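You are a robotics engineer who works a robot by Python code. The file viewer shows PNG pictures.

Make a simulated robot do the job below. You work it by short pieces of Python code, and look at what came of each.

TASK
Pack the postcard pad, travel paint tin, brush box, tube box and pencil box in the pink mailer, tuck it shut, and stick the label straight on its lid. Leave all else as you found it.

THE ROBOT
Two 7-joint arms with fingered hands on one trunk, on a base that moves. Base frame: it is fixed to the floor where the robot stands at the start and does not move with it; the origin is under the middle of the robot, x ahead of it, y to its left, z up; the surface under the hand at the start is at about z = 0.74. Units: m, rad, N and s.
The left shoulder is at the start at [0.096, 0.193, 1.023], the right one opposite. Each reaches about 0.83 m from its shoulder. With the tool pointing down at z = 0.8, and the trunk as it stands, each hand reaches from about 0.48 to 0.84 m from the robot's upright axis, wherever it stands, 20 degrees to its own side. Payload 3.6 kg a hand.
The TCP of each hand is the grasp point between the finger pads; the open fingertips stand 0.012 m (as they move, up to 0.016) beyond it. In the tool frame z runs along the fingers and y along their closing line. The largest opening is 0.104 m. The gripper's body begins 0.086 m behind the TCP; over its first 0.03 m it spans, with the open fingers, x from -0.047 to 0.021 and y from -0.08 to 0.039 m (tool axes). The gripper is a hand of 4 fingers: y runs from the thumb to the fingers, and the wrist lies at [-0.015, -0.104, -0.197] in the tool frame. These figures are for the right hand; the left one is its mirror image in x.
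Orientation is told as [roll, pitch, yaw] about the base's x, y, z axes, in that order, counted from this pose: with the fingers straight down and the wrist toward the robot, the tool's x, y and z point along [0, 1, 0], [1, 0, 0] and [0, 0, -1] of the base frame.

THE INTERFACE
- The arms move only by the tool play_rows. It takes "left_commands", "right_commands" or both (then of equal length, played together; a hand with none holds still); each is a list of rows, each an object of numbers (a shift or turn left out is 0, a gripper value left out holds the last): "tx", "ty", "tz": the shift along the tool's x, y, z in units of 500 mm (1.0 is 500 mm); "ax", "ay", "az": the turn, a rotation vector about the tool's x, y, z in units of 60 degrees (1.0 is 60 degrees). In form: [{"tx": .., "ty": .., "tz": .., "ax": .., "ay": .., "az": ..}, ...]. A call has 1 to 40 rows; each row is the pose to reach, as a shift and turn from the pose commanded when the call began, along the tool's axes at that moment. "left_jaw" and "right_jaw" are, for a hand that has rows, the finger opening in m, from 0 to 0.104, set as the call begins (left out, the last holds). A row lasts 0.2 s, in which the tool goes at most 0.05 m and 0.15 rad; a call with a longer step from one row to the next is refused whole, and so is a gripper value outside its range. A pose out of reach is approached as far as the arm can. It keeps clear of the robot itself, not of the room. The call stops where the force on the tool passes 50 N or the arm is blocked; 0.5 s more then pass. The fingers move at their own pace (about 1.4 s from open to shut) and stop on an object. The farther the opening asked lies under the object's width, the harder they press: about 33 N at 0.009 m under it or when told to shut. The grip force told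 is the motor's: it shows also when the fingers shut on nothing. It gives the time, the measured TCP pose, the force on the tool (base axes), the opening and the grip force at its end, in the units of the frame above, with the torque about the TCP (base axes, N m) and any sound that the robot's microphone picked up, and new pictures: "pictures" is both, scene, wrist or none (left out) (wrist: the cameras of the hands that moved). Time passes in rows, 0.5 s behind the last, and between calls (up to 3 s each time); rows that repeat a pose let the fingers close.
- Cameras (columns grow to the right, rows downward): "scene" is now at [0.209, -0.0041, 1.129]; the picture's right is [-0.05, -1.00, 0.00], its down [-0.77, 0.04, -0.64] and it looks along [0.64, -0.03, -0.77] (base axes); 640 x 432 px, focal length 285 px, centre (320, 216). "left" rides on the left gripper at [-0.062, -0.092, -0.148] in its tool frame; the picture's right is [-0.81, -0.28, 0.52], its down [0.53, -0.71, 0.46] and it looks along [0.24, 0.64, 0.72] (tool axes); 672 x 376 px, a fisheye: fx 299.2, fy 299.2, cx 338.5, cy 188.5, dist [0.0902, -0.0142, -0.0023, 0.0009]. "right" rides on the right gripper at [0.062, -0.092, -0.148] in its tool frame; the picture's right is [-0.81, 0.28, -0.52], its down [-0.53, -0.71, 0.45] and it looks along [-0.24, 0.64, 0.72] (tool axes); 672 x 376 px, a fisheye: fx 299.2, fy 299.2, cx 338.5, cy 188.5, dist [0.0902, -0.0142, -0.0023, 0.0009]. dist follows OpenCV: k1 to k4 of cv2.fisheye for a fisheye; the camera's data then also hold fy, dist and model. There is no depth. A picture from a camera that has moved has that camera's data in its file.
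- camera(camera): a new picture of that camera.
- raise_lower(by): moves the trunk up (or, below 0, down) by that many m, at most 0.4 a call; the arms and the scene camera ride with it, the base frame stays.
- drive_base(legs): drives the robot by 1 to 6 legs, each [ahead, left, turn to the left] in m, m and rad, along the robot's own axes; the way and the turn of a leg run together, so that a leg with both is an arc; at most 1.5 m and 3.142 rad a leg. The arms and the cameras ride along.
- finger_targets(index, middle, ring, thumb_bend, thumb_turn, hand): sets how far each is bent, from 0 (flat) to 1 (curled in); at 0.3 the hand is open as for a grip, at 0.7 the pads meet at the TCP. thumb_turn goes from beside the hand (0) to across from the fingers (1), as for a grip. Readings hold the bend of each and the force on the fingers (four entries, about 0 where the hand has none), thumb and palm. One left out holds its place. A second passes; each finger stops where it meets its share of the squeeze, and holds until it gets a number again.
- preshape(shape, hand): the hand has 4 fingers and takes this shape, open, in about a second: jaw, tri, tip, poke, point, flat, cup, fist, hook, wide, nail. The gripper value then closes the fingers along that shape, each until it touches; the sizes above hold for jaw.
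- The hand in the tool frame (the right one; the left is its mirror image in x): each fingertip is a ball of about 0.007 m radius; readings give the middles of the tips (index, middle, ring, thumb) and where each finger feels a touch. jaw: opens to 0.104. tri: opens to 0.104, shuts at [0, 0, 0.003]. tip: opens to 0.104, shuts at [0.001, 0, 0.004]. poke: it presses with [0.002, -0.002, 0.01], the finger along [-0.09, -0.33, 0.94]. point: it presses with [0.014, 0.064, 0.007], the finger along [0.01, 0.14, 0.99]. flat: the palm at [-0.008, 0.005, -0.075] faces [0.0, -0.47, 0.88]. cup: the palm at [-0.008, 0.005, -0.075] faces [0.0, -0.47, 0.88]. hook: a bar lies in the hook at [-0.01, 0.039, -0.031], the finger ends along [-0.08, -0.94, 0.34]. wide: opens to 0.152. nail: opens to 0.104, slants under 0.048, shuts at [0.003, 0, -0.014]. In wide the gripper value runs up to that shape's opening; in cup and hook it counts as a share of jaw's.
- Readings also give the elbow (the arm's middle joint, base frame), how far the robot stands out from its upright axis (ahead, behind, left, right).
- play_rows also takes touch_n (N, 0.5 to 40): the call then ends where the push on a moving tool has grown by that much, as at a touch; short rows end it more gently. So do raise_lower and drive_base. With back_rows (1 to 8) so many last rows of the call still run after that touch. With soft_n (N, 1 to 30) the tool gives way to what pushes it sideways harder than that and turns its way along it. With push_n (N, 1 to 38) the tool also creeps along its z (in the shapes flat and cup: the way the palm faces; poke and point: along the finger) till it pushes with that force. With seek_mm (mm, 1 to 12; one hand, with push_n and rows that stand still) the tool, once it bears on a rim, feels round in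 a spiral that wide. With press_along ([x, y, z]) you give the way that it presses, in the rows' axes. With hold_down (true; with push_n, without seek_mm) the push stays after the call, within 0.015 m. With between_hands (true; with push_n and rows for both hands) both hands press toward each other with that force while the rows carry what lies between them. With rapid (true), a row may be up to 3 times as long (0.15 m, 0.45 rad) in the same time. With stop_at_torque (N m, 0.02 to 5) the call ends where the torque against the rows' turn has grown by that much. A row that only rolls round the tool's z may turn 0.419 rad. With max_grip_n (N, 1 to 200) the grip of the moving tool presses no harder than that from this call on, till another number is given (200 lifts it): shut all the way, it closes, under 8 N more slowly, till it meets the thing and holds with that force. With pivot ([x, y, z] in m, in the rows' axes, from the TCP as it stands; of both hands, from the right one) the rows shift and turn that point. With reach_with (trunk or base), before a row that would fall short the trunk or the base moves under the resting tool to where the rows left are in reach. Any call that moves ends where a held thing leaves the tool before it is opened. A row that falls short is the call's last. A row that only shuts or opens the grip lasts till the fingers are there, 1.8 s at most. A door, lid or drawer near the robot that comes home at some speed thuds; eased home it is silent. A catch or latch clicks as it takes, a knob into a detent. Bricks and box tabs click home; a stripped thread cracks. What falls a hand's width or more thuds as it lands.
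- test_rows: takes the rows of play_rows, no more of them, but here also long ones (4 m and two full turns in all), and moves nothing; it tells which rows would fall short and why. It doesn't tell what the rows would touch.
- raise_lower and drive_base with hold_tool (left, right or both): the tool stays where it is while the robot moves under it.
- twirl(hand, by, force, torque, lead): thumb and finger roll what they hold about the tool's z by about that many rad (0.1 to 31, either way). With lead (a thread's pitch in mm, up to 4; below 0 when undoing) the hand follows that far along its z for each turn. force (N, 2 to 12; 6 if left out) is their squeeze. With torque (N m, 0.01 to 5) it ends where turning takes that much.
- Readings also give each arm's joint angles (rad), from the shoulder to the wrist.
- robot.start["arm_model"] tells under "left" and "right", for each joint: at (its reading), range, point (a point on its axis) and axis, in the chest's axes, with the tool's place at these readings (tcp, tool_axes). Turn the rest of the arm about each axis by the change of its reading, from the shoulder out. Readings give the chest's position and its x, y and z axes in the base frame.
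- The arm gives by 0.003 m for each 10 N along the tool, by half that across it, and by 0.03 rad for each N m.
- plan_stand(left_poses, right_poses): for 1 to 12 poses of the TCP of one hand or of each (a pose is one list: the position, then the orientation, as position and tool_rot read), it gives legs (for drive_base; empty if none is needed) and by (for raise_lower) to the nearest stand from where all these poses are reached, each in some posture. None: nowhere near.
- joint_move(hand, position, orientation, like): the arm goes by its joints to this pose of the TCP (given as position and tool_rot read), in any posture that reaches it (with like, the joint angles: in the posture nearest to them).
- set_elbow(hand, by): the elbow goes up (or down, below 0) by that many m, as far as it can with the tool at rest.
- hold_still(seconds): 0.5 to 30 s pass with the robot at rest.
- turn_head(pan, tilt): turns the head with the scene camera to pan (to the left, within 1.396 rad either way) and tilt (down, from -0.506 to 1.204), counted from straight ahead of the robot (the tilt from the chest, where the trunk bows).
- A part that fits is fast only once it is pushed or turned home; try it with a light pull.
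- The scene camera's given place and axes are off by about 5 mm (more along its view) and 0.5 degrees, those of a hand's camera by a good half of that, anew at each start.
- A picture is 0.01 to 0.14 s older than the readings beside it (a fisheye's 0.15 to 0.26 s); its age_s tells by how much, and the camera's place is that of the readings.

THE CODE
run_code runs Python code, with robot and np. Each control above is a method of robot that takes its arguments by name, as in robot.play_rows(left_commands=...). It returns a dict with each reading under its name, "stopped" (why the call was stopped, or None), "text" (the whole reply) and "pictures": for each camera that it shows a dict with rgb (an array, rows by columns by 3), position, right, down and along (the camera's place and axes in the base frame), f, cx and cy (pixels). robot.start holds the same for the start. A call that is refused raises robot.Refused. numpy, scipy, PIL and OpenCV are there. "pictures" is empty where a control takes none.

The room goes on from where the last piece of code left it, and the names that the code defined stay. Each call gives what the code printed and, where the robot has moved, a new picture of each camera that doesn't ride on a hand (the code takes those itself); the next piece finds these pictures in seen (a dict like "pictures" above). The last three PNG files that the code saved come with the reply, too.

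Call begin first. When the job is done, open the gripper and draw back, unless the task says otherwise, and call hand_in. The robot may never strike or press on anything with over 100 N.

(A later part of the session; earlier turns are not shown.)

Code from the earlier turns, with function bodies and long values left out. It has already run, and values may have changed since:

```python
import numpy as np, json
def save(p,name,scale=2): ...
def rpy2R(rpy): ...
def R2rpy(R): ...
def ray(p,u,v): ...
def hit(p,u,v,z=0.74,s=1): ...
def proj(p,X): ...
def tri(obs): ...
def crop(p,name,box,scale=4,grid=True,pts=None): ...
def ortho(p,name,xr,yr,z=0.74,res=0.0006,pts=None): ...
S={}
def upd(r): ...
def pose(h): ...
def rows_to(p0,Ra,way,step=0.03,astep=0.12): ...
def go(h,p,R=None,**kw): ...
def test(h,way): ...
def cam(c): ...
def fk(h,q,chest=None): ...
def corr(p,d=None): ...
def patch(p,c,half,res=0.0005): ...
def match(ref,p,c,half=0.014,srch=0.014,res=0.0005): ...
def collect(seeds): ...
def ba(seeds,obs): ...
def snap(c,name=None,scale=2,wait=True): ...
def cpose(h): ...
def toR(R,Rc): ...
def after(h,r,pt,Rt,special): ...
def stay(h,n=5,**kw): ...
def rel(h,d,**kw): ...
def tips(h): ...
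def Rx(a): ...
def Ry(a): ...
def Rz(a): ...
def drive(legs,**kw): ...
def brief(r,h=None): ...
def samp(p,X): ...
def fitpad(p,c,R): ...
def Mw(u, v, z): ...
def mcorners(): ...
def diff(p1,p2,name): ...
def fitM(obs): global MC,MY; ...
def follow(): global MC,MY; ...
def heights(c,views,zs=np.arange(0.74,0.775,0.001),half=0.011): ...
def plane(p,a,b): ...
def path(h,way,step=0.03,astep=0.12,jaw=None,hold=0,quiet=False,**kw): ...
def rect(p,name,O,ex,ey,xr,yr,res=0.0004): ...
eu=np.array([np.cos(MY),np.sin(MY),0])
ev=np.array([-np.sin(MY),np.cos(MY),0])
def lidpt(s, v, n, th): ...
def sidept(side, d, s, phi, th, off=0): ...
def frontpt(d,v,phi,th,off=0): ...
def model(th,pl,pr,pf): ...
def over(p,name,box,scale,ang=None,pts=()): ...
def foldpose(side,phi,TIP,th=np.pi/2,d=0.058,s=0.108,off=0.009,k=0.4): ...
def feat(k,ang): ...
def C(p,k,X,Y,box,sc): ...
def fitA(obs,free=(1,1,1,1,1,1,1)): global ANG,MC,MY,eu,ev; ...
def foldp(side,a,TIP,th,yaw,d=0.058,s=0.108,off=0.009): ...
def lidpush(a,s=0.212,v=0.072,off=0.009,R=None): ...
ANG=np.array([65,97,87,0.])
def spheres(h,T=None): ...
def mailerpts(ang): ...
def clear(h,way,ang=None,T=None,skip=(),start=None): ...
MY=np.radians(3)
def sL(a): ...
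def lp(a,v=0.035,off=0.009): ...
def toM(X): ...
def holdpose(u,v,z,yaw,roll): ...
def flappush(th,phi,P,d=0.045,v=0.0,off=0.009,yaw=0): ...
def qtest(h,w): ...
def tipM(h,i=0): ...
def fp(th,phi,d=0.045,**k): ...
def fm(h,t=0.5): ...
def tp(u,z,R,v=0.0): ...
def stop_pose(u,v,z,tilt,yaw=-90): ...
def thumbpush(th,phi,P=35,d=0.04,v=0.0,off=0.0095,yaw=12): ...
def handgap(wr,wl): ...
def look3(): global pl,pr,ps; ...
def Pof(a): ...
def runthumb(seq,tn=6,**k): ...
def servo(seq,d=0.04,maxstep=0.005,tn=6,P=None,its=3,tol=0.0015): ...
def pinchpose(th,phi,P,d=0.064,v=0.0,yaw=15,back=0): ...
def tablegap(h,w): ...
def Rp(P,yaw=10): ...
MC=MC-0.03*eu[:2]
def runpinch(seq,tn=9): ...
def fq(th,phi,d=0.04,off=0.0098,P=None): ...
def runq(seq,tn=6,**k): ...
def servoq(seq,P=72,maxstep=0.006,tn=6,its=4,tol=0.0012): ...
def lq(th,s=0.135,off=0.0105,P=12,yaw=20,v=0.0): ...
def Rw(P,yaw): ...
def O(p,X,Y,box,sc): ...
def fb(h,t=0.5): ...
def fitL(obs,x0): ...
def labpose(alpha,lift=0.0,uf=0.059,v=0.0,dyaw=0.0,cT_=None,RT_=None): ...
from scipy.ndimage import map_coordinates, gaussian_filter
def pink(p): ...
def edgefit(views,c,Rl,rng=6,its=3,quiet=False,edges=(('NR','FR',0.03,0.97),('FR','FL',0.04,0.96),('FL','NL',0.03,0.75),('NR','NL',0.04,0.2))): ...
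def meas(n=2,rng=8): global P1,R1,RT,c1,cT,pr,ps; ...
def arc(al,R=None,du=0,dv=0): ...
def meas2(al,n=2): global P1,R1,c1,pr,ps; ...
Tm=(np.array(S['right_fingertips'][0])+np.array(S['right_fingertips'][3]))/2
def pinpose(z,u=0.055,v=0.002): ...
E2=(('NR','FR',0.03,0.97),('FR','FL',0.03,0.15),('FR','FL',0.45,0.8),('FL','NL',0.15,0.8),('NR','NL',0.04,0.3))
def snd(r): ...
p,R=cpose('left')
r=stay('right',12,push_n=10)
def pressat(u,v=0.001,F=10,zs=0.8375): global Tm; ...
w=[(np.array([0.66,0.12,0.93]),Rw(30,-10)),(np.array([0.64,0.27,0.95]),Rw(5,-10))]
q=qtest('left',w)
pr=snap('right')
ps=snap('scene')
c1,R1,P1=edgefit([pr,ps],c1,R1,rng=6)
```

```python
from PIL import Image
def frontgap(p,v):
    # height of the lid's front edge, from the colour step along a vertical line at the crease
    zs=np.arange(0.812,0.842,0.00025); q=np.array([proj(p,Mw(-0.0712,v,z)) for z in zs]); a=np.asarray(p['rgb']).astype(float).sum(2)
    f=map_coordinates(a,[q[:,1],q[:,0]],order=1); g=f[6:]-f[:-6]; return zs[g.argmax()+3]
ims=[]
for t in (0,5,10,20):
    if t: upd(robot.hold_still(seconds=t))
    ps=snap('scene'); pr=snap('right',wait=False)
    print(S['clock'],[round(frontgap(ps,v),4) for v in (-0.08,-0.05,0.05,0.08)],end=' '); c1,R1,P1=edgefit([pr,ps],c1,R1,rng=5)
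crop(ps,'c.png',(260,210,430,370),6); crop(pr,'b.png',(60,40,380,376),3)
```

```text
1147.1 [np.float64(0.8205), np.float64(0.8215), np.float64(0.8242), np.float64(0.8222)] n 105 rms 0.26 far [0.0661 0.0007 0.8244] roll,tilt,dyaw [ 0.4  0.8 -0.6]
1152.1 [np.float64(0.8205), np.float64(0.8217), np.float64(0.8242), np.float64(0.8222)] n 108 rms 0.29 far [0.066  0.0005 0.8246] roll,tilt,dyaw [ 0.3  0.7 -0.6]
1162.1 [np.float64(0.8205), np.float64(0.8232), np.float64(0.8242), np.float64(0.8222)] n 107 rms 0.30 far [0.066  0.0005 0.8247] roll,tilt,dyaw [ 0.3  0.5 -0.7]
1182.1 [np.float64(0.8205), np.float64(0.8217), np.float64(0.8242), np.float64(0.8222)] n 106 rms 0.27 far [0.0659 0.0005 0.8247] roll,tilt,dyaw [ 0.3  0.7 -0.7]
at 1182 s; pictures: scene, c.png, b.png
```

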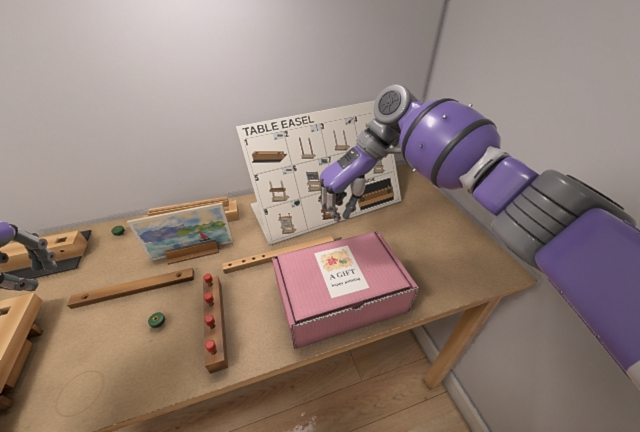

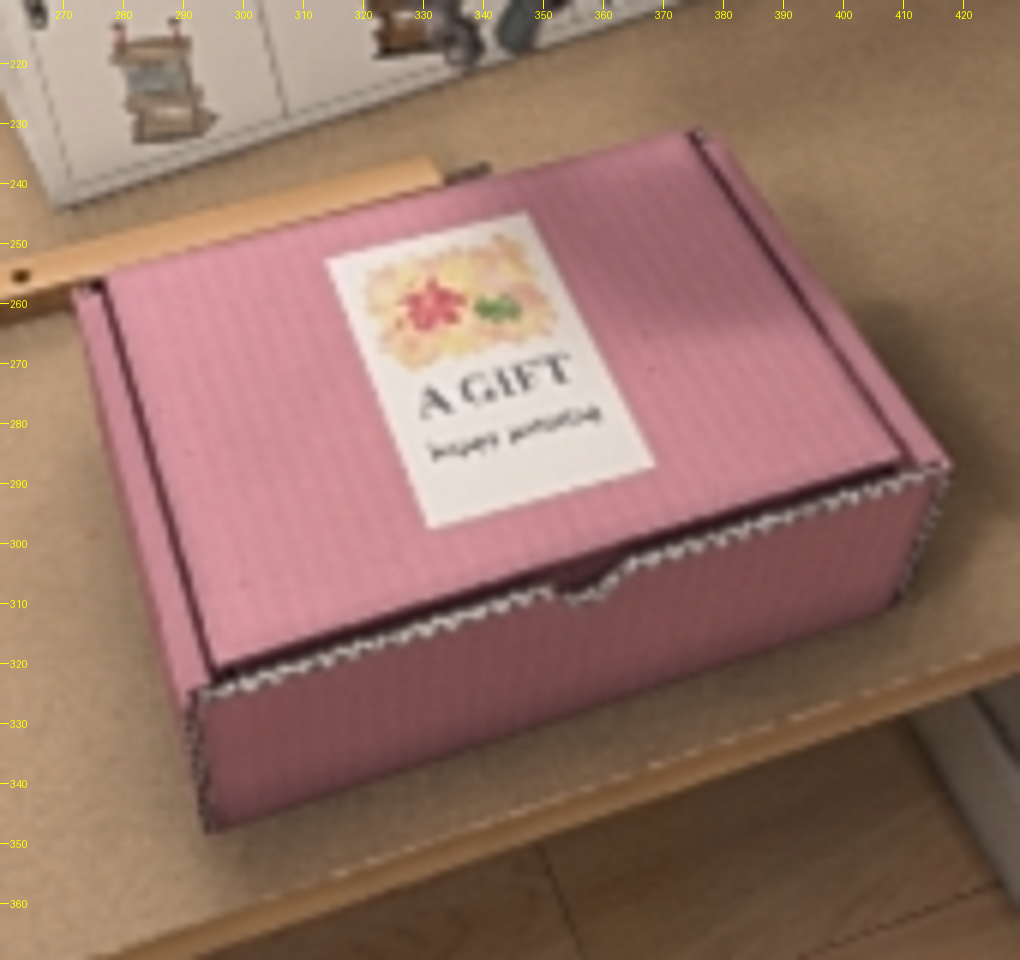

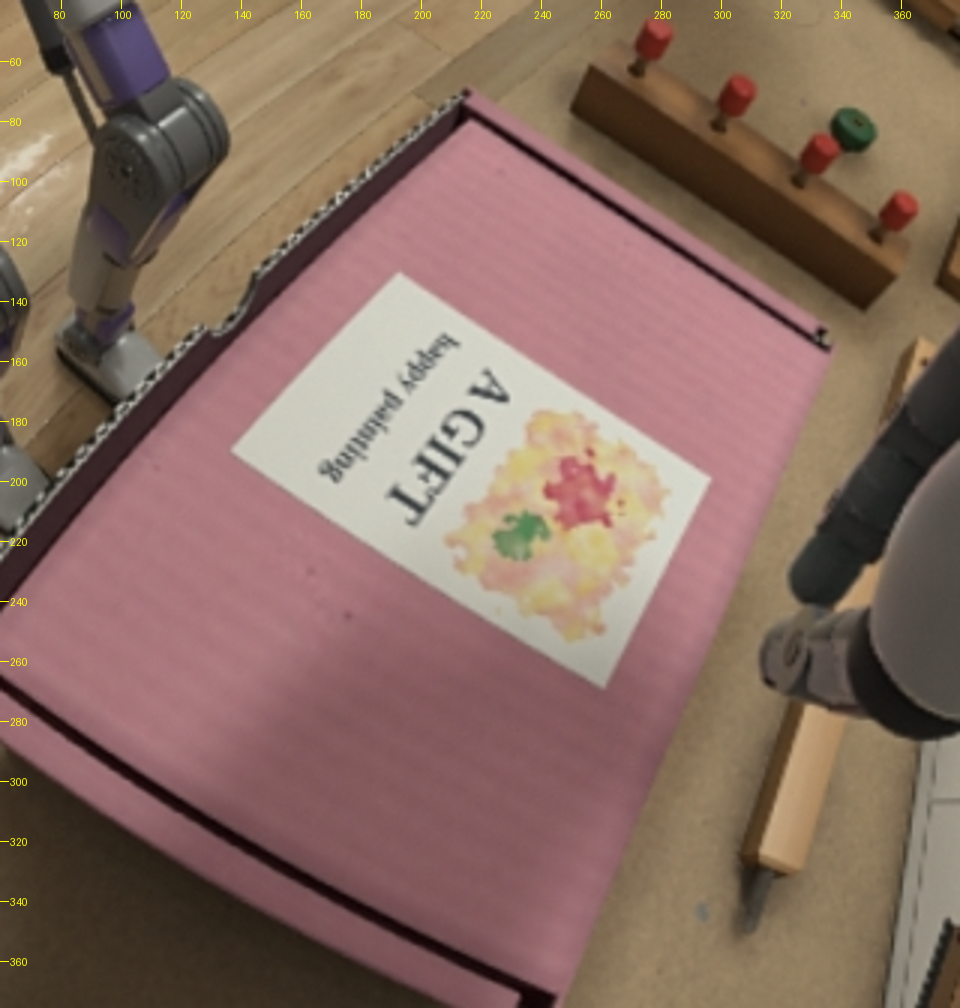

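```python
LAB0=(c1.copy(),R1.copy())
r=robot.preshape(shape='point',hand='right'); upd(r); upd(robot.hold_still(seconds=1.0)); print(S['right_fingertips'])
PT=np.array(S['right_fingertips'][0])
def pp(u,z,P=30,yaw=25,v=0.0): R=Rp(P,yaw); return Mw(u,v,z)-R@PT,R
ANG[:]=[0,97,88,90]
w=[(Mw(0.02,-0.03,0.90),Rp(10,55)),pp(-0.035,0.90),pp(-0.035,0.845)]
c=clear('right',w); q=qtest('right',w+[pp(-0.035,0.83),pp(-0.045,0.83)]); print(q)
x=pp(-0.035,0.8315); clear('right',[x],start=x,skip=('tip0',)); print(tablegap('right',x))
```

```text
[[0.0148, 0.0615, -0.0004], [-0.0094, -0.0074, -0.0583], [-0.025, -0.0093, -0.0618], [0.0174, 0.0303, -0.0273]]
clearance right [(0.0695, 'tip0', 'lid', 0.0), (0.0665, 'tip0', 'lid', 1.0), (0.0116, 'tip0', 'lid', 1.0)]
ok
clearance right [(0.0057, 'tip3', 'lid', 0.0)]
(0.085, 'tip0')
at 1185 s; pictures: scene
```

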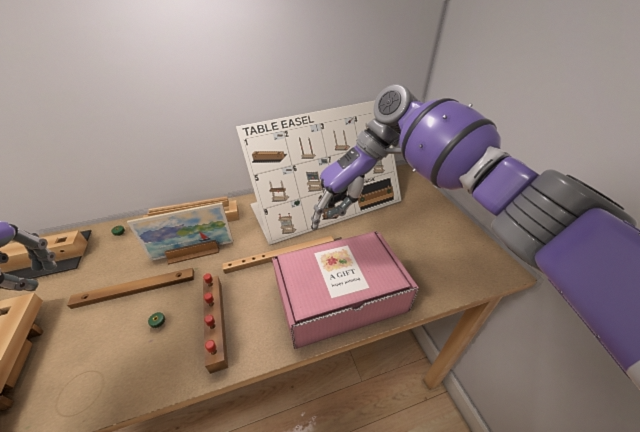

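```python
r=robot.finger_targets(thumb_bend=0.2,thumb_turn=0.0,hand='right'); upd(r)
r=robot.finger_targets(thumb_bend=0.2,thumb_turn=0.0,hand='right'); upd(r); print(S['right_fingertips'],S['right_bend'])
PT=np.array(S['right_fingertips'][0])
for P in (22,30):
    x=pp(-0.035,0.8315,P=P); clear('right',[x],start=x,skip=('tip0',)); print([toM(x[0]+x[1]@np.array(t)).round(3) for t in S['right_fingertips']])
ps=snap('scene'); crop(ps,'c.png',(270,140,430,300),6)
```

```text
[[0.0148, 0.0615, -0.0004], [-0.0094, -0.0074, -0.0583], [-0.025, -0.0093, -0.0618], [0.0608, -0.0657, -0.0163]] [0.29, 1.0, 1.0, 0.3, 0.57]
clearance right [(0.0091, 'f0', 'lid', 0.0)]
[array([-0.035, -0.   ,  0.832]), array([-0.102, -0.058,  0.859]), array([-0.099, -0.074,  0.862]), array([-0.167, -0.011,  0.799])]
clearance right [(0.0082, 'f0', 'lid', 0.0)]
[array([-0.035, -0.   ,  0.832]), array([-0.105, -0.059,  0.847]), array([-0.102, -0.075,  0.849]), array([-0.161, -0.008,  0.782])]
at 1187 s; pictures: scene, c.png
```

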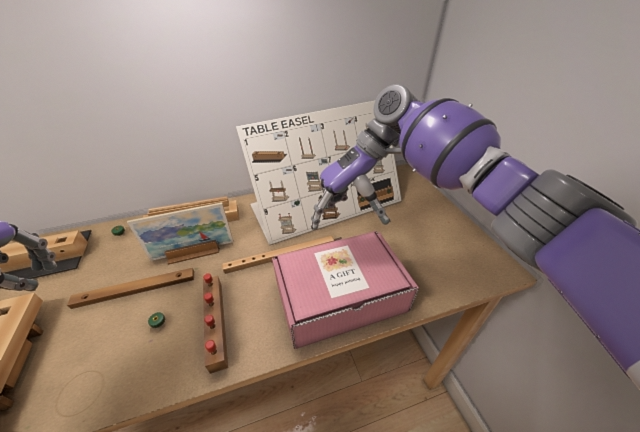

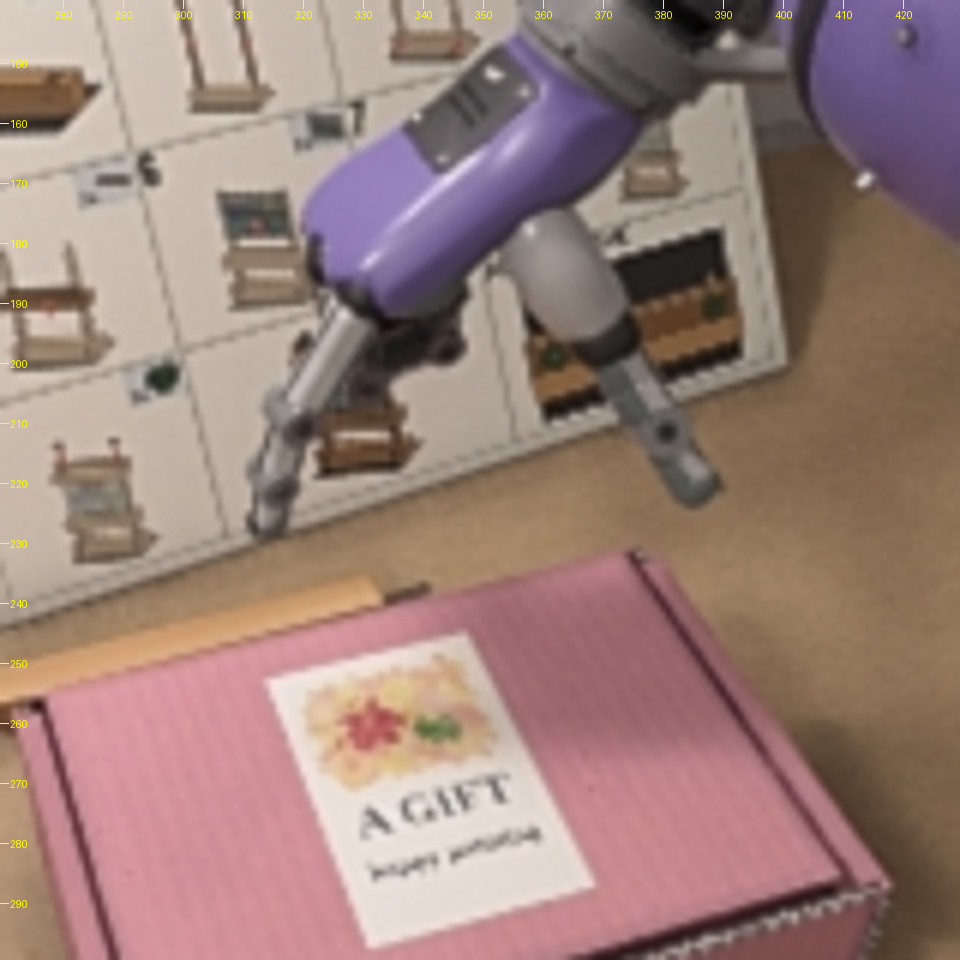

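```python
w=[(Mw(0.02,-0.03,0.91),Rp(8,55)),pp(-0.025,0.91,P=27),pp(-0.025,0.836,P=27)]
c=clear('right',w); q=qtest('right',w+[pp(-0.025,0.828,P=27),pp(-0.045,0.828,P=27)]); print(q)
def labrel(tag=''):
    # label corners against the lid's corners in the scene picture
    global ps,c1,R1,P1
    ps=snap('scene'); c1,R1,P1=edgefit([ps],LAB0[0],LAB0[1],rng=10,edges=(('NR','FR',0.03,0.97),('FR','FL',0.04,0.96),('FL','NL',0.03,0.97),('NR','NL',0.04,0.96)))
if c>0.002 and q=='ok':
    path('right',w,step=0.015,hold=1)
    p,R=cpose('right'); dn=list(R.T@np.array([0,0,-1.]))
    r=stay('right',10,push_n=4,press_along=dn); print(S['right_touch'],S['right_fingertips'][0],tipM('right',0))
    for k in range(3):
        p,R=cpose('right'); r=path('right',[(p-0.005*eu,R)],step=0.0012,push_n=4,press_along=dn,quiet=True)
        F=np.array(r['right_force']); print('F u,z',round(F@eu,1),F[2],tipM('right',0),S['right_finger forces'])
    rel('right',(0,0,0.02),step=0.005,quiet=True)
    p,R=cpose('right'); path('right',[(p+np.array([0,0,0.05]),R),(Mw(0.04,-0.12,0.93),Rp(8,55))],step=0.02)
    labrel(); crop(ps,'c.png',(260,210,430,370),6)
```

```text
clearance right [(0.0695, 'tip0', 'lid', 0.0), (0.0666, 'tip3', 'lid', 0.53), (0.0028, 'tip0', 'lid', 1.0)]
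ok
right p [0.5671, -0.2391, 0.8058] rpy [-0.006, -0.465, 0.512] F [0.6, 0.2, 0.7] open 0.1435 grip 0.1 [0.0, 0.1, 0.0, 0.0, 0.0, 0.1]
right p [0.5687, -0.2386, 0.7993] rpy [-0.004, -0.473, 0.511] F [-0.4, -0.7, 2.8] open 0.1436 grip 1.2 [2.9, 0.0, 0.0, 0.0, 0.0, 0.0]
[[0.0141, 0.0623, 0.0043], None, None, None] [0.0137, 0.0637, -0.0009] [-0.0253 -0.0003  0.8291]
F u,z 0.6 3.5 [-0.0281  0.001   0.8281] [2.4, 0.5, 0.1, 0.0, 0.0, 0.1]
F u,z 0.7 3.8 [-0.0331  0.0025  0.8272] [2.4, 0.4, 0.0, 0.1, 0.0, 0.0]
F u,z 1.6 3.3 [-0.0373  0.0019  0.8284] [2.5, 0.1, 0.1, 0.0, 0.0, 0.0]
right p [0.6849, -0.314, 0.9295] rpy [0.006, -0.139, 1.037] F [-0.2, 0.0, 0.4] open 0.1438 grip 0.1 [0.1, 0.0, 0.1, 0.0, 0.0, 0.1]
n 77 rms 0.19 far [0.0584 0.0021 0.8327] roll,tilt,dyaw [-0.3 -0.6 -1.2]
at 1202 s; pictures: scene, c.png
```

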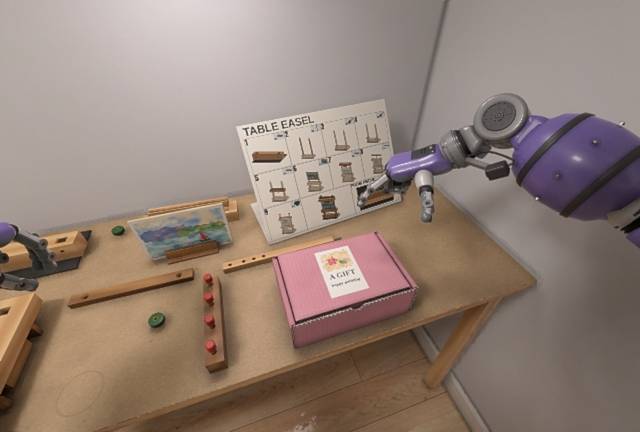

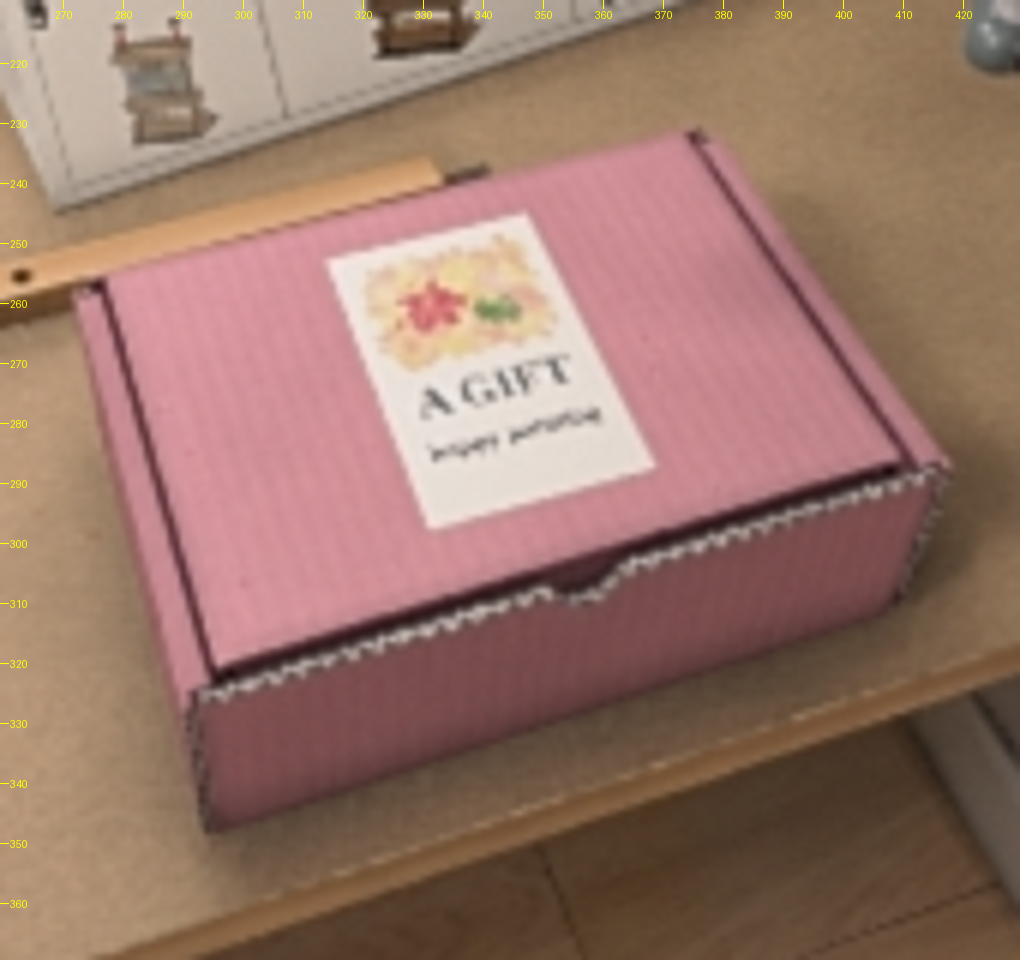

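```python
r=robot.preshape(shape='tip',hand='right'); upd(r); stay('right',6,jaw=0.044,quiet=True)
for jaw in (0.044,0.012):
    stay('right',5,jaw=jaw,quiet=True); Tm=(np.array(S['right_fingertips'][0])+np.array(S['right_fingertips'][3]))/2
    w=[pinpose(0.86,0.057,0.001),pinpose(0.836,0.057,0.001)]
    assert qtest('right',w+[pinpose(0.832,-0.043,0.001)])=='ok'
    path('right',w,step=0.012,quiet=True)
    stay('right',8,push_n=7,quiet=True)
    p,R=cpose('right'); r=path('right',[(p-0.099*eu,R)],step=0.005,push_n=7); print(tipM('right',0),tipM('right',3))
    rel('right',(0,0,0.025),step=0.006,quiet=True)
path('right',[pinpose(0.90,0.085,-0.03)],step=0.02,hold=1)
pr=snap('right'); ps=snap('scene'); c1,R1,P1=edgefit([pr,ps],*LAB0,rng=9)
crop(pr,'b.png',(60,40,380,376),3,pts=list(P1.values())); crop(ps,'c.png',(260,210,430,370),6)
```

```text
right p [0.5973, -0.1968, 0.8353] rpy [-0.003, 0.002, 1.639] F [2.1, 0.5, 6.7] open 0.0425 grip 0.2 [3.2, 0.0, 0.1, 0.1, 3.1, 0.0]
[-0.0391  0.0322  0.8314] [-0.0387 -0.0271  0.832 ]
right p [0.595, -0.1981, 0.835] rpy [-0.003, 0.002, 1.639] F [1.8, 0.7, 4.9] open 0.0137 grip 0.2 [5.3, 0.1, 0.0, 0.0, 0.0, 0.1]
[-0.0414  0.0146  0.8308] [-0.0424 -0.0122  0.8324]
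right p [0.7239, -0.2183, 0.8979] rpy [0.0, -0.003, 1.645] F [0.4, 1.6, 0.5] open 0.0122 grip 0.0 [0.0, 0.0, 0.1, 0.1, 0.0, 0.0]
numpy/_core/fromnumeric.py:3860: RuntimeWarning: Mean of empty slice.
  return _methods._mean(a, axis=axis, dtype=dtype,
numpy/_core/_methods.py:144: RuntimeWarning: invalid value encountered in scalar divide
  ret = ret.dtype.type(ret / rcount)
n 0 rms nan far [0.0911 0.0129 0.783 ] roll,tilt,dyaw [46.4 70.7 54.3]
at 1233 s; pictures: scene, b.png, c.png
```

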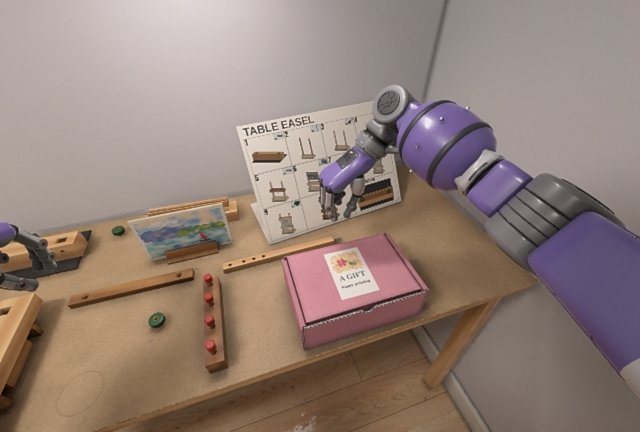

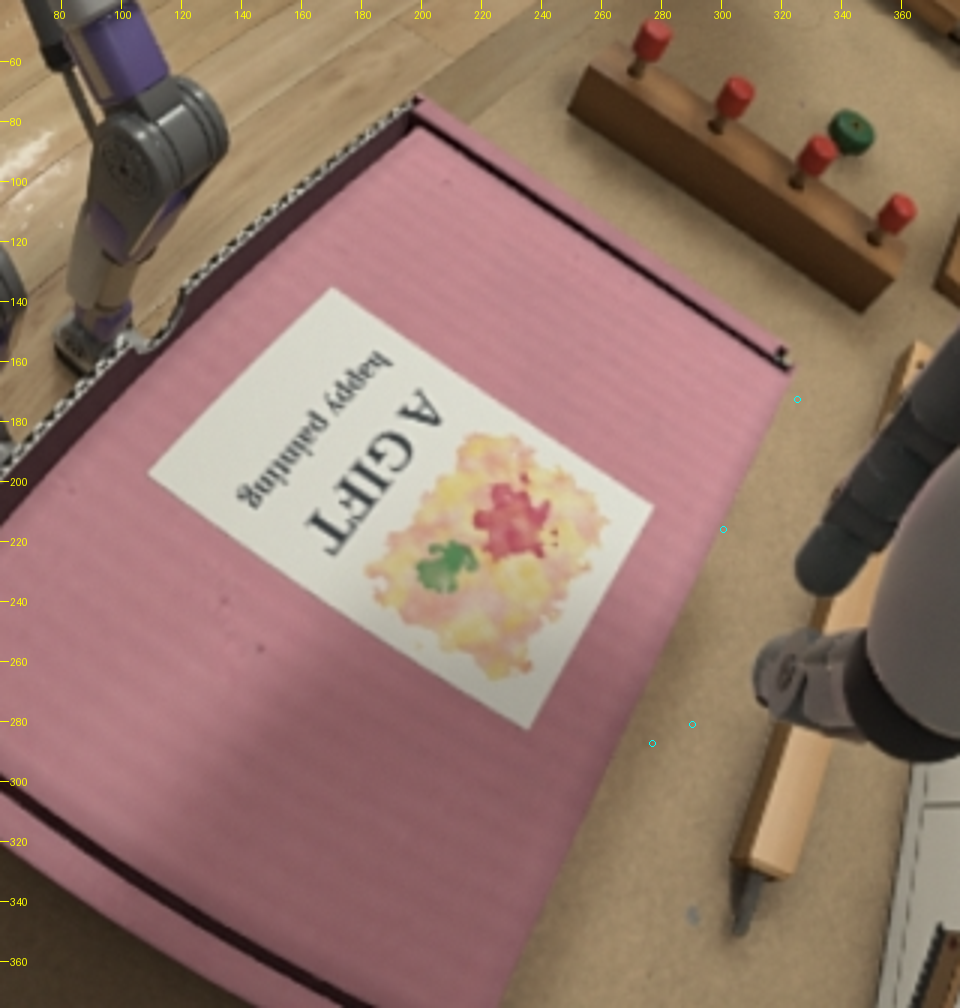

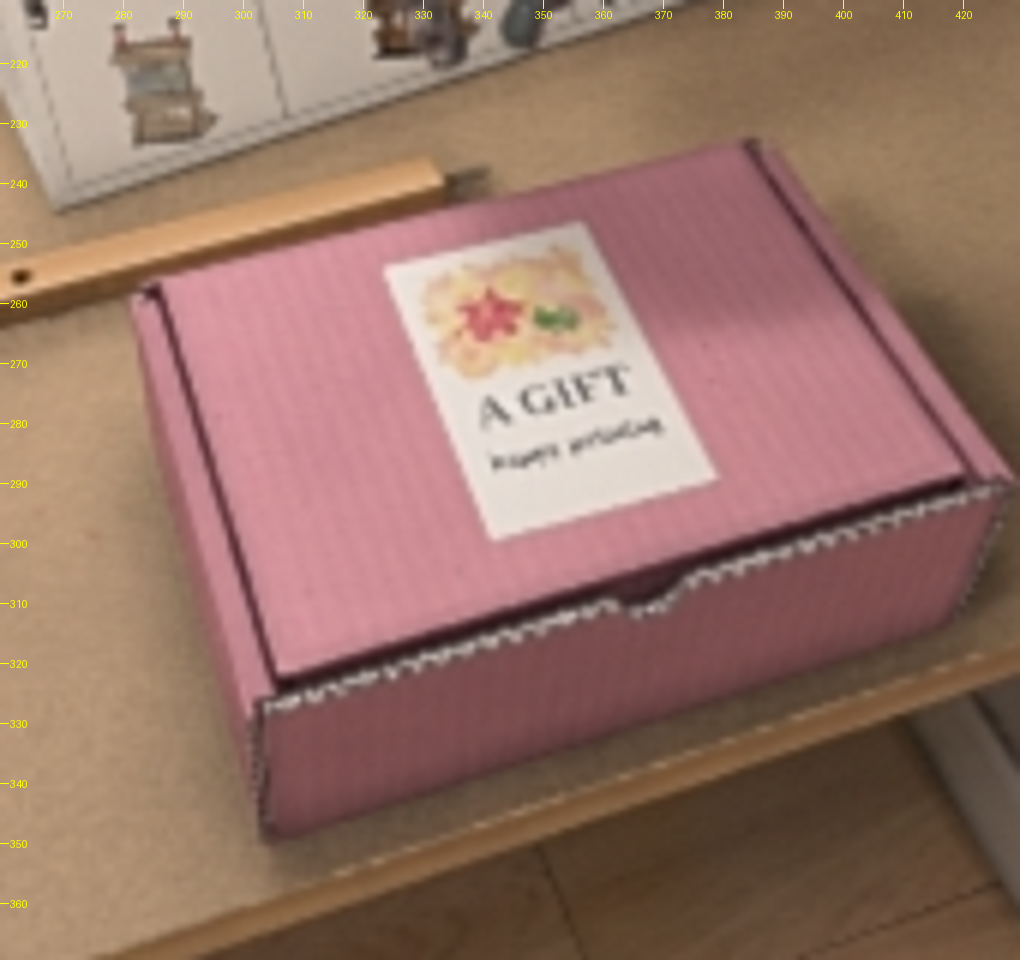

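```python
bs=(260,210)
obs=[C(ps,'BLt',131,298,bs,6),C(ps,'BRt',768,137,bs,6),C(ps,'FLt',249,703,bs,6),C(ps,'FRt',1013,484,bs,6),C(ps,'FLb',267,843,bs,6),C(ps,'FRb',953,620,bs,6)]
fitA(obs,free=(1,1,1,0,0,0,0))
c1,R1,P1=edgefit([pr,ps],Mw(0.008,0.0,0.8245),Rz(MY),rng=9)
stay('right',6,jaw=0.104,quiet=True); print(S['right_fingertips'])
RS=rpy2R((0,0,MY))
w=[(Mw(0.0,0.08,0.91),rpy2R((0,0,MY+0.7))),(Mw(0.0,0.145,0.89),RS),(Mw(0.0,0.145,0.812),RS)]
clear('right',w)
TGT=np.array([0.682,-0.382,0]); dlt=TGT-np.r_[MC,0]; print('delta u,v',dlt@eu,dlt@ev)
w2=[(Mw(0.0,0.134,0.812),RS),(Mw(0.0,0.134,0.812)+dlt,RS)]
print(qtest('right',w+w2)); print(w[-1][0])
```

```text
mailer [ 0.6284 -0.2149] 3.6 lid,L,R,F [ 0. 97. 88. 90.] res [ 0.5  0.2  0.6  1.2  0.2  0.9 -0.5 -0.9 -0.6 -0.6 -0.1 -0.3]
n 108 rms 0.33 far [0.0641 0.0007 0.826 ] roll,tilt,dyaw [-0.2  0.3 -1. ]
[[-0.0003, 0.0579, 0.0017], [-0.0098, -0.0034, -0.0467], [-0.0252, -0.0066, -0.0538], [0.0001, -0.0589, 0.0024]]
clearance right [(0.0656, 'tip3', 'lid', 0.09), (0.0581, 'tip3', 'wallLR', 0.88), (0.0122, 'thumb', 'wallLR', 1.0)]
delta u,v 0.043013199873538355 -0.17016982398484026
ok
[ 0.6193 -0.0701  0.812 ]
at 1240 s; pictures: scene
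```

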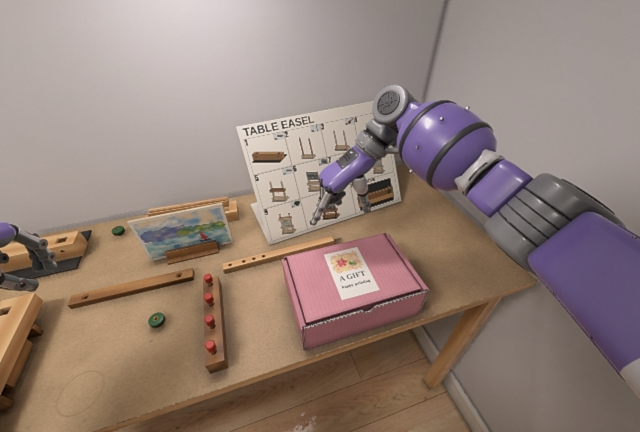

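```python
stay('right',4,jaw=0.085,quiet=True)
w=[(Mw(0.0,0.08,0.91),rpy2R((0,0,MY+0.7))),(Mw(-0.008,0.145,0.89),RS),(Mw(-0.008,0.145,0.812),RS)]
assert clear('right',w)>0.004
path('right',w,step=0.015)
path('right',[(Mw(-0.008,0.134,0.812),RS)],step=0.003,quiet=True)
r=path('right',[(Mw(-0.008+0.012,0.134-0.085,0.812),RS)],step=0.005,touch_n=6)
ps=snap('scene'); crop(ps,'a.png',(260,180,500,370),4)
if not r['stopped']:
    r=path('right',[(Mw(-0.008+0.024,0.134-0.170,0.812),RS)],step=0.005,touch_n=6)
    rel('right',0.012*ev,step=0.004,quiet=True); rel('right',(0,0,0.09),step=0.015)
ps=snap('scene'); crop(ps,'c.png',(330,180,530,350),5)
```

```text
clearance right [(0.0649, 'tip0', 'lid', 0.09), (0.0578, 'tip0', 'wallLR', 1.0), (0.0122, 'thumb', 'wallLR', 1.0)]
right p [0.6099, -0.0713, 0.8132] rpy [-0.003, 0.006, 0.064] F [1.1, 0.0, 0.4] open 0.085 grip 0.0 [0.0, 0.0, 0.1, 0.2, 0.0, 0.0]
right p [0.6291, -0.1653, 0.8122] rpy [0.004, 0.0, 0.064] F [-0.3, 2.1, 0.4] open 0.0857 grip 0.0 [0.7, 0.1, 0.0, 0.1, 0.9, 0.0]
right p [0.6475, -0.2495, 0.812] rpy [-0.001, 0.0, 0.064] F [0.0, -1.3, 0.7] open 0.0843 grip 12.4 [0.3, 0.0, 0.1, 0.0, 0.3, 0.1]
right p [0.6471, -0.2439, 0.8127] rpy [-0.001, 0.0, 0.064] F [-0.5, 0.2, -0.4] open 0.0842 grip 0.0 [0.0, 0.1, 0.0, 0.0, 0.1, 0.0]
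   >> ['stopped in row 3 (right hand): the held thing left the tool; the commanded pose is now the measured one']
right p [0.6476, -0.2434, 0.9019] rpy [-0.001, 0.0, 0.064] F [-0.4, 0.7, -0.6] open 0.0842 grip 0.1 [0.0, 0.0, 0.0, 0.0, 0.0, 0.0]
at 1258 s; pictures: scene, a.png, c.png
```

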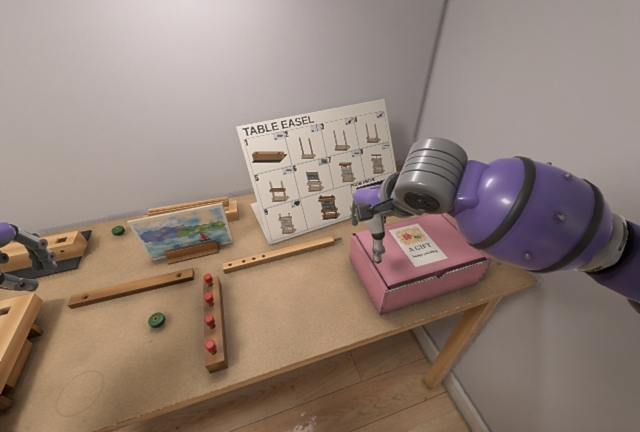

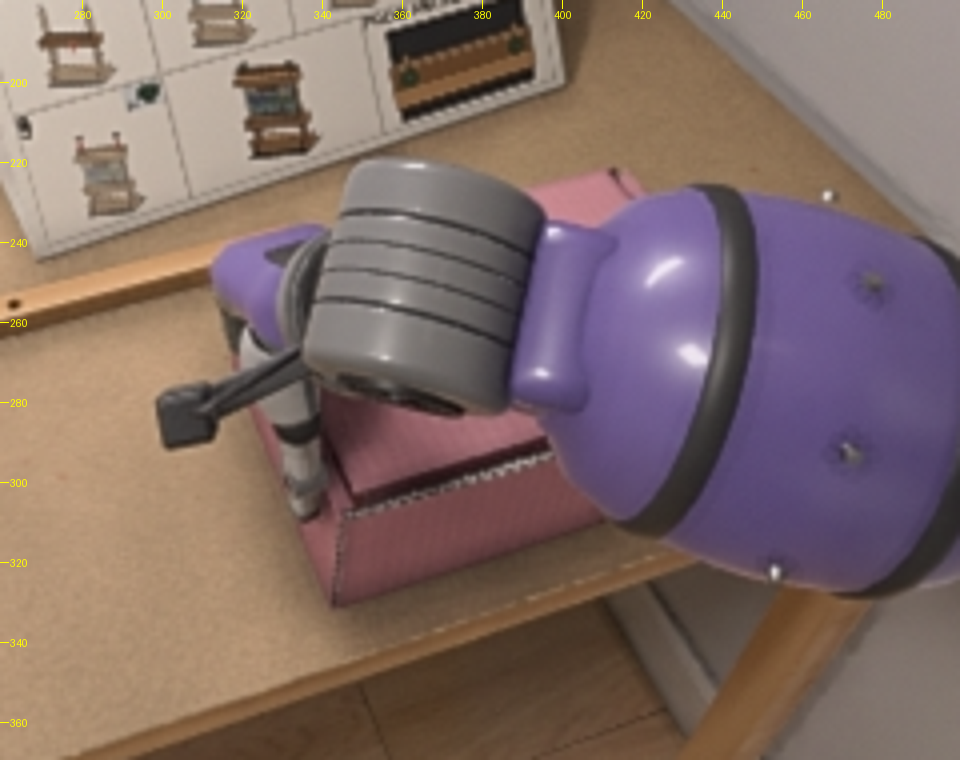

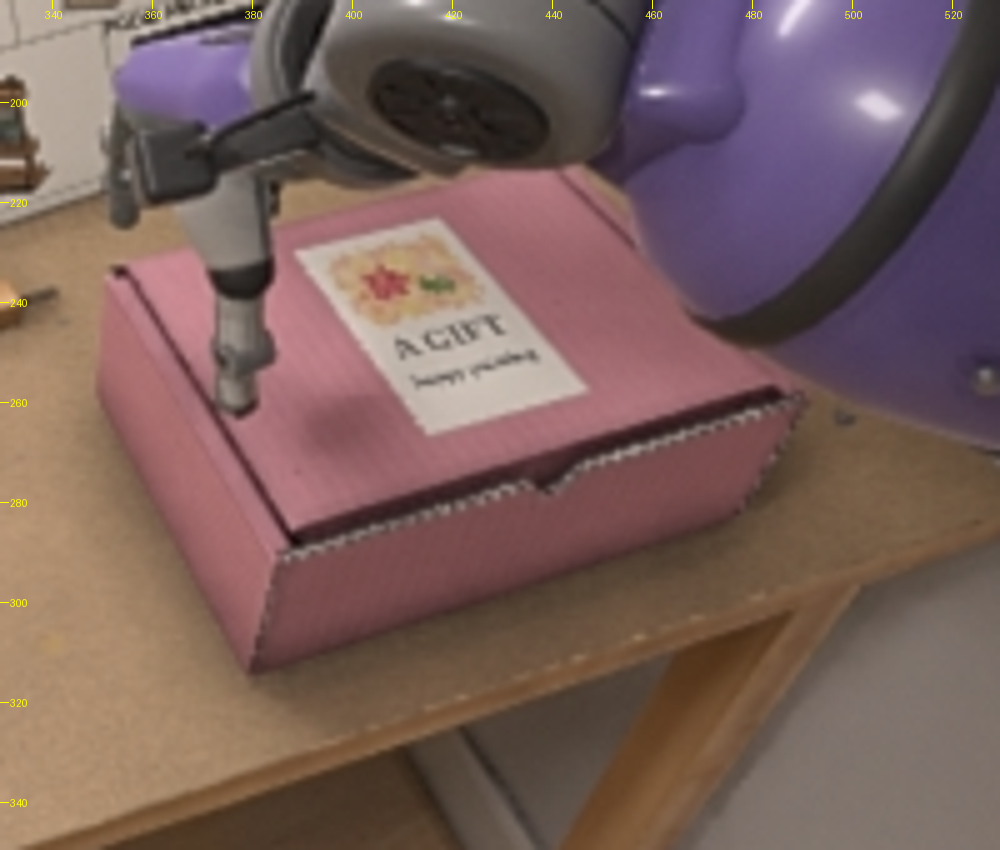

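```python
MC=np.array([0.662,-0.383]); bs=(330,180)
obs=[C(ps,'BLt',108,273,bs,5),C(ps,'FLt',277,556,bs,5),C(ps,'FLb',251,674,bs,5),C(ps,'FRt',803,397,bs,5),C(ps,'FRb',742,512,bs,5),C(ps,'BLb',98,392,bs,5)]
fitA(obs,free=(1,1,1,0,0,0,0))
# low view from the front with the right camera
stay('right',6,jaw=0.004,quiet=True)
def campose(cpos,R): return np.array(cpos)-R@np.array([0.062,-0.092,-0.148]),R
w=[(Mw(-0.05,0.10,0.90),Rp(25,5)),(Mw(-0.115,0.03,0.885),Rp(45,5)),campose(Mw(-0.29,0.06,0.845),Rp(62,5))]
print(toM(w[-1][0])); c=clear('right',w); q=qtest('right',w); print(q,tablegap('right',w[-1]))
if c>0.01 and q=='ok':
    path('right',w,step=0.02,hold=1); pr=snap('right'); crop(pr,'a.png',(140,120,500,376),3,pts=[Mw(-0.071,v,z) for v in (0.11,0.05,-0.11) for z in (0.823,0.833)])
ps=snap('scene'); crop(ps,'c.png',(330,180,530,350),5)
```

```text
mailer [ 0.6626 -0.381 ] 4.3 lid,L,R,F [ 0. 97. 88. 90.] res [ 0.6  0.6 -0.1 -0.1 -0.6 -0.4  0.9 -0.7 -1.   0.2  0.3  0.7]
[-0.1114  0.0134  0.8567]
clearance right [(0.0595, 'tip3', 'lid', 1.0), (0.0516, 'tip3', 'lid', 0.56), (0.0329, 'tip3', 'lid', 1.0)]
ok (0.099, 'tip3')
right p [0.5487, -0.3763, 0.855] rpy [0.004, -1.089, 0.167] F [0.1, 0.2, -0.2] open 0.0032 grip 0.0 [0.0, 0.0, 0.0, 0.0, 0.0, 0.1]
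at 1265 s; pictures: scene, a.png, c.png
```

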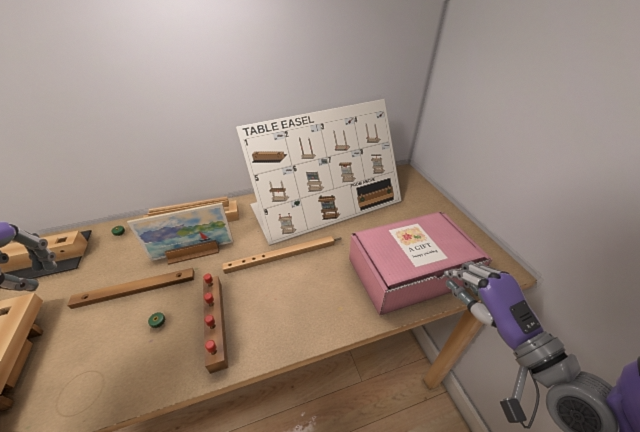

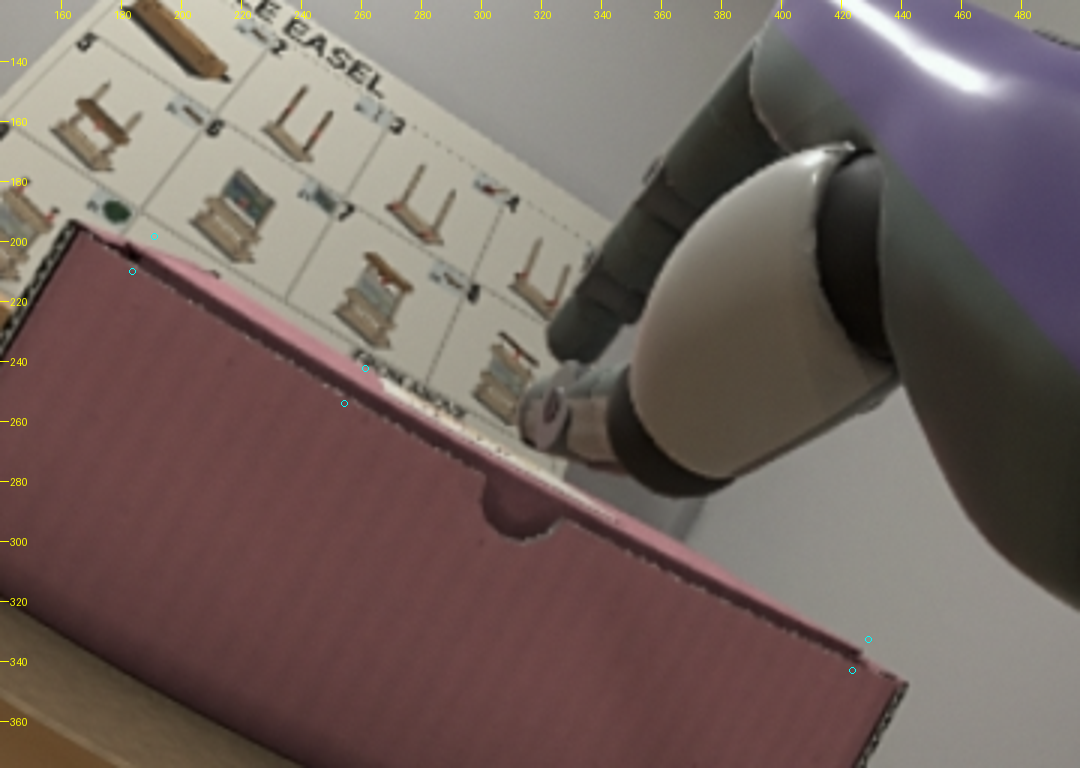

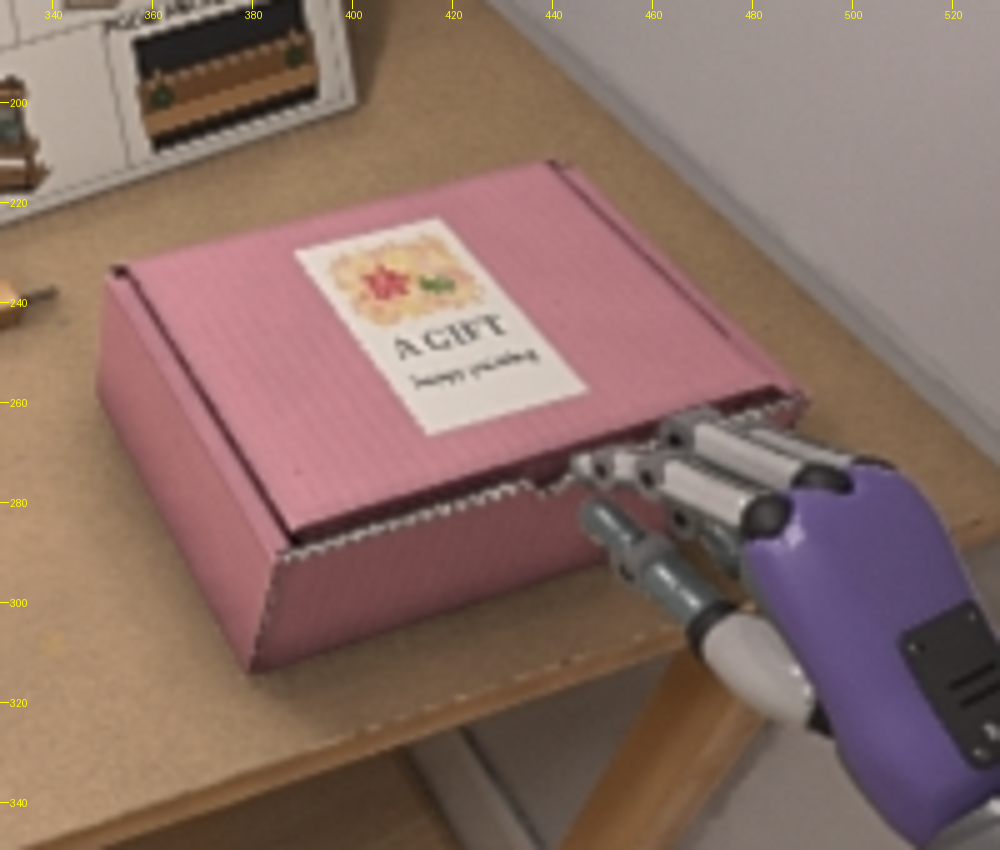

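```python
R=Rp(62,0)
w=[(Mw(-0.115,0.0,0.84),R),(Mw(-0.105,0.0,0.795),R)]
w2=[(Mw(-0.091+0.019,0.0,0.795),R)]
c=clear('right',w); q=qtest('right',w+w2); print(q,tablegap('right',w2[0]))
if c>0.005 and q=='ok':
    path('right',w,step=0.012,quiet=True); path('right',w2,step=0.003,touch_n=5)
    MC=MC+0.019*eu[:2]
    w=[(Mw(-0.12,0.0,0.80),R),(Mw(-0.115,0.0,0.86),Rp(50,5)),(Mw(-0.06,0.0,0.865),Rp(8,15)),(Mw(-0.06,0.0,0.845),Rp(3,15))]
    q=qtest('right',w); print(q); clear('right',w[1:],start=w[0])
    if q=='ok':
        path('right',w,step=0.015)
        r=stay('right',16,push_n=8); print(tipM('right',0),tipM('right',3),snd(r))
        rel('right',(0,0,0.008),step=0.001,quiet=True); rel('right',(0,0,0.03),step=0.01,quiet=True)
        w=[(Mw(-0.115,0.03,0.875),Rp(45,5)),campose(Mw(-0.29,0.06,0.845),Rp(62,5))]
        print(qtest('right',w)); path('right',w,step=0.02,hold=1)
        pr=snap('right'); crop(pr,'a.png',(140,120,500,376),3)
ps=snap('scene'); crop(ps,'c.png',(330,180,530,350),5)
```

```text
clearance right [(0.0284, 'tip0', 'lid', 1.0), (0.0109, 'tip0', 'wallFB', 1.0)]
ok (0.037, 'tip3')
right p [0.5899, -0.3874, 0.7943] rpy [0.005, -1.083, 0.065] F [-1.7, -0.2, 0.5] open 0.0036 grip 0.1 [1.6, 0.1, 0.0, 0.1, 0.1, 0.0]
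ok
clearance right [(0.0239, 'tip0', 'lid', 0.4), (0.0245, 'tip3', 'lid', 0.72), (0.0082, 'tip3', 'lid', 1.0)]
right p [0.6221, -0.3845, 0.846] rpy [0.002, -0.051, 0.334] F [0.8, 0.3, 0.4] open 0.0036 grip 0.0 [0.1, 0.1, 0.0, 0.0, 0.0, 0.0]
right p [0.6247, -0.3849, 0.8336] rpy [-0.003, -0.056, 0.335] F [-2.0, -0.9, 6.8] open 0.0044 grip 0.0 [7.5, 0.0, 0.0, 0.0, 0.1, 0.0]
[-0.0484  0.0021  0.8297] [-0.0668 -0.004   0.83  ] []
ok
right p [0.5693, -0.3733, 0.8547] rpy [0.003, -1.082, 0.162] F [0.7, -0.2, -0.8] open 0.0035 grip 0.1 [0.0, 0.1, 0.0, 0.0, 0.0, 0.0]
at 1284 s; pictures: scene, a.png, c.png
```

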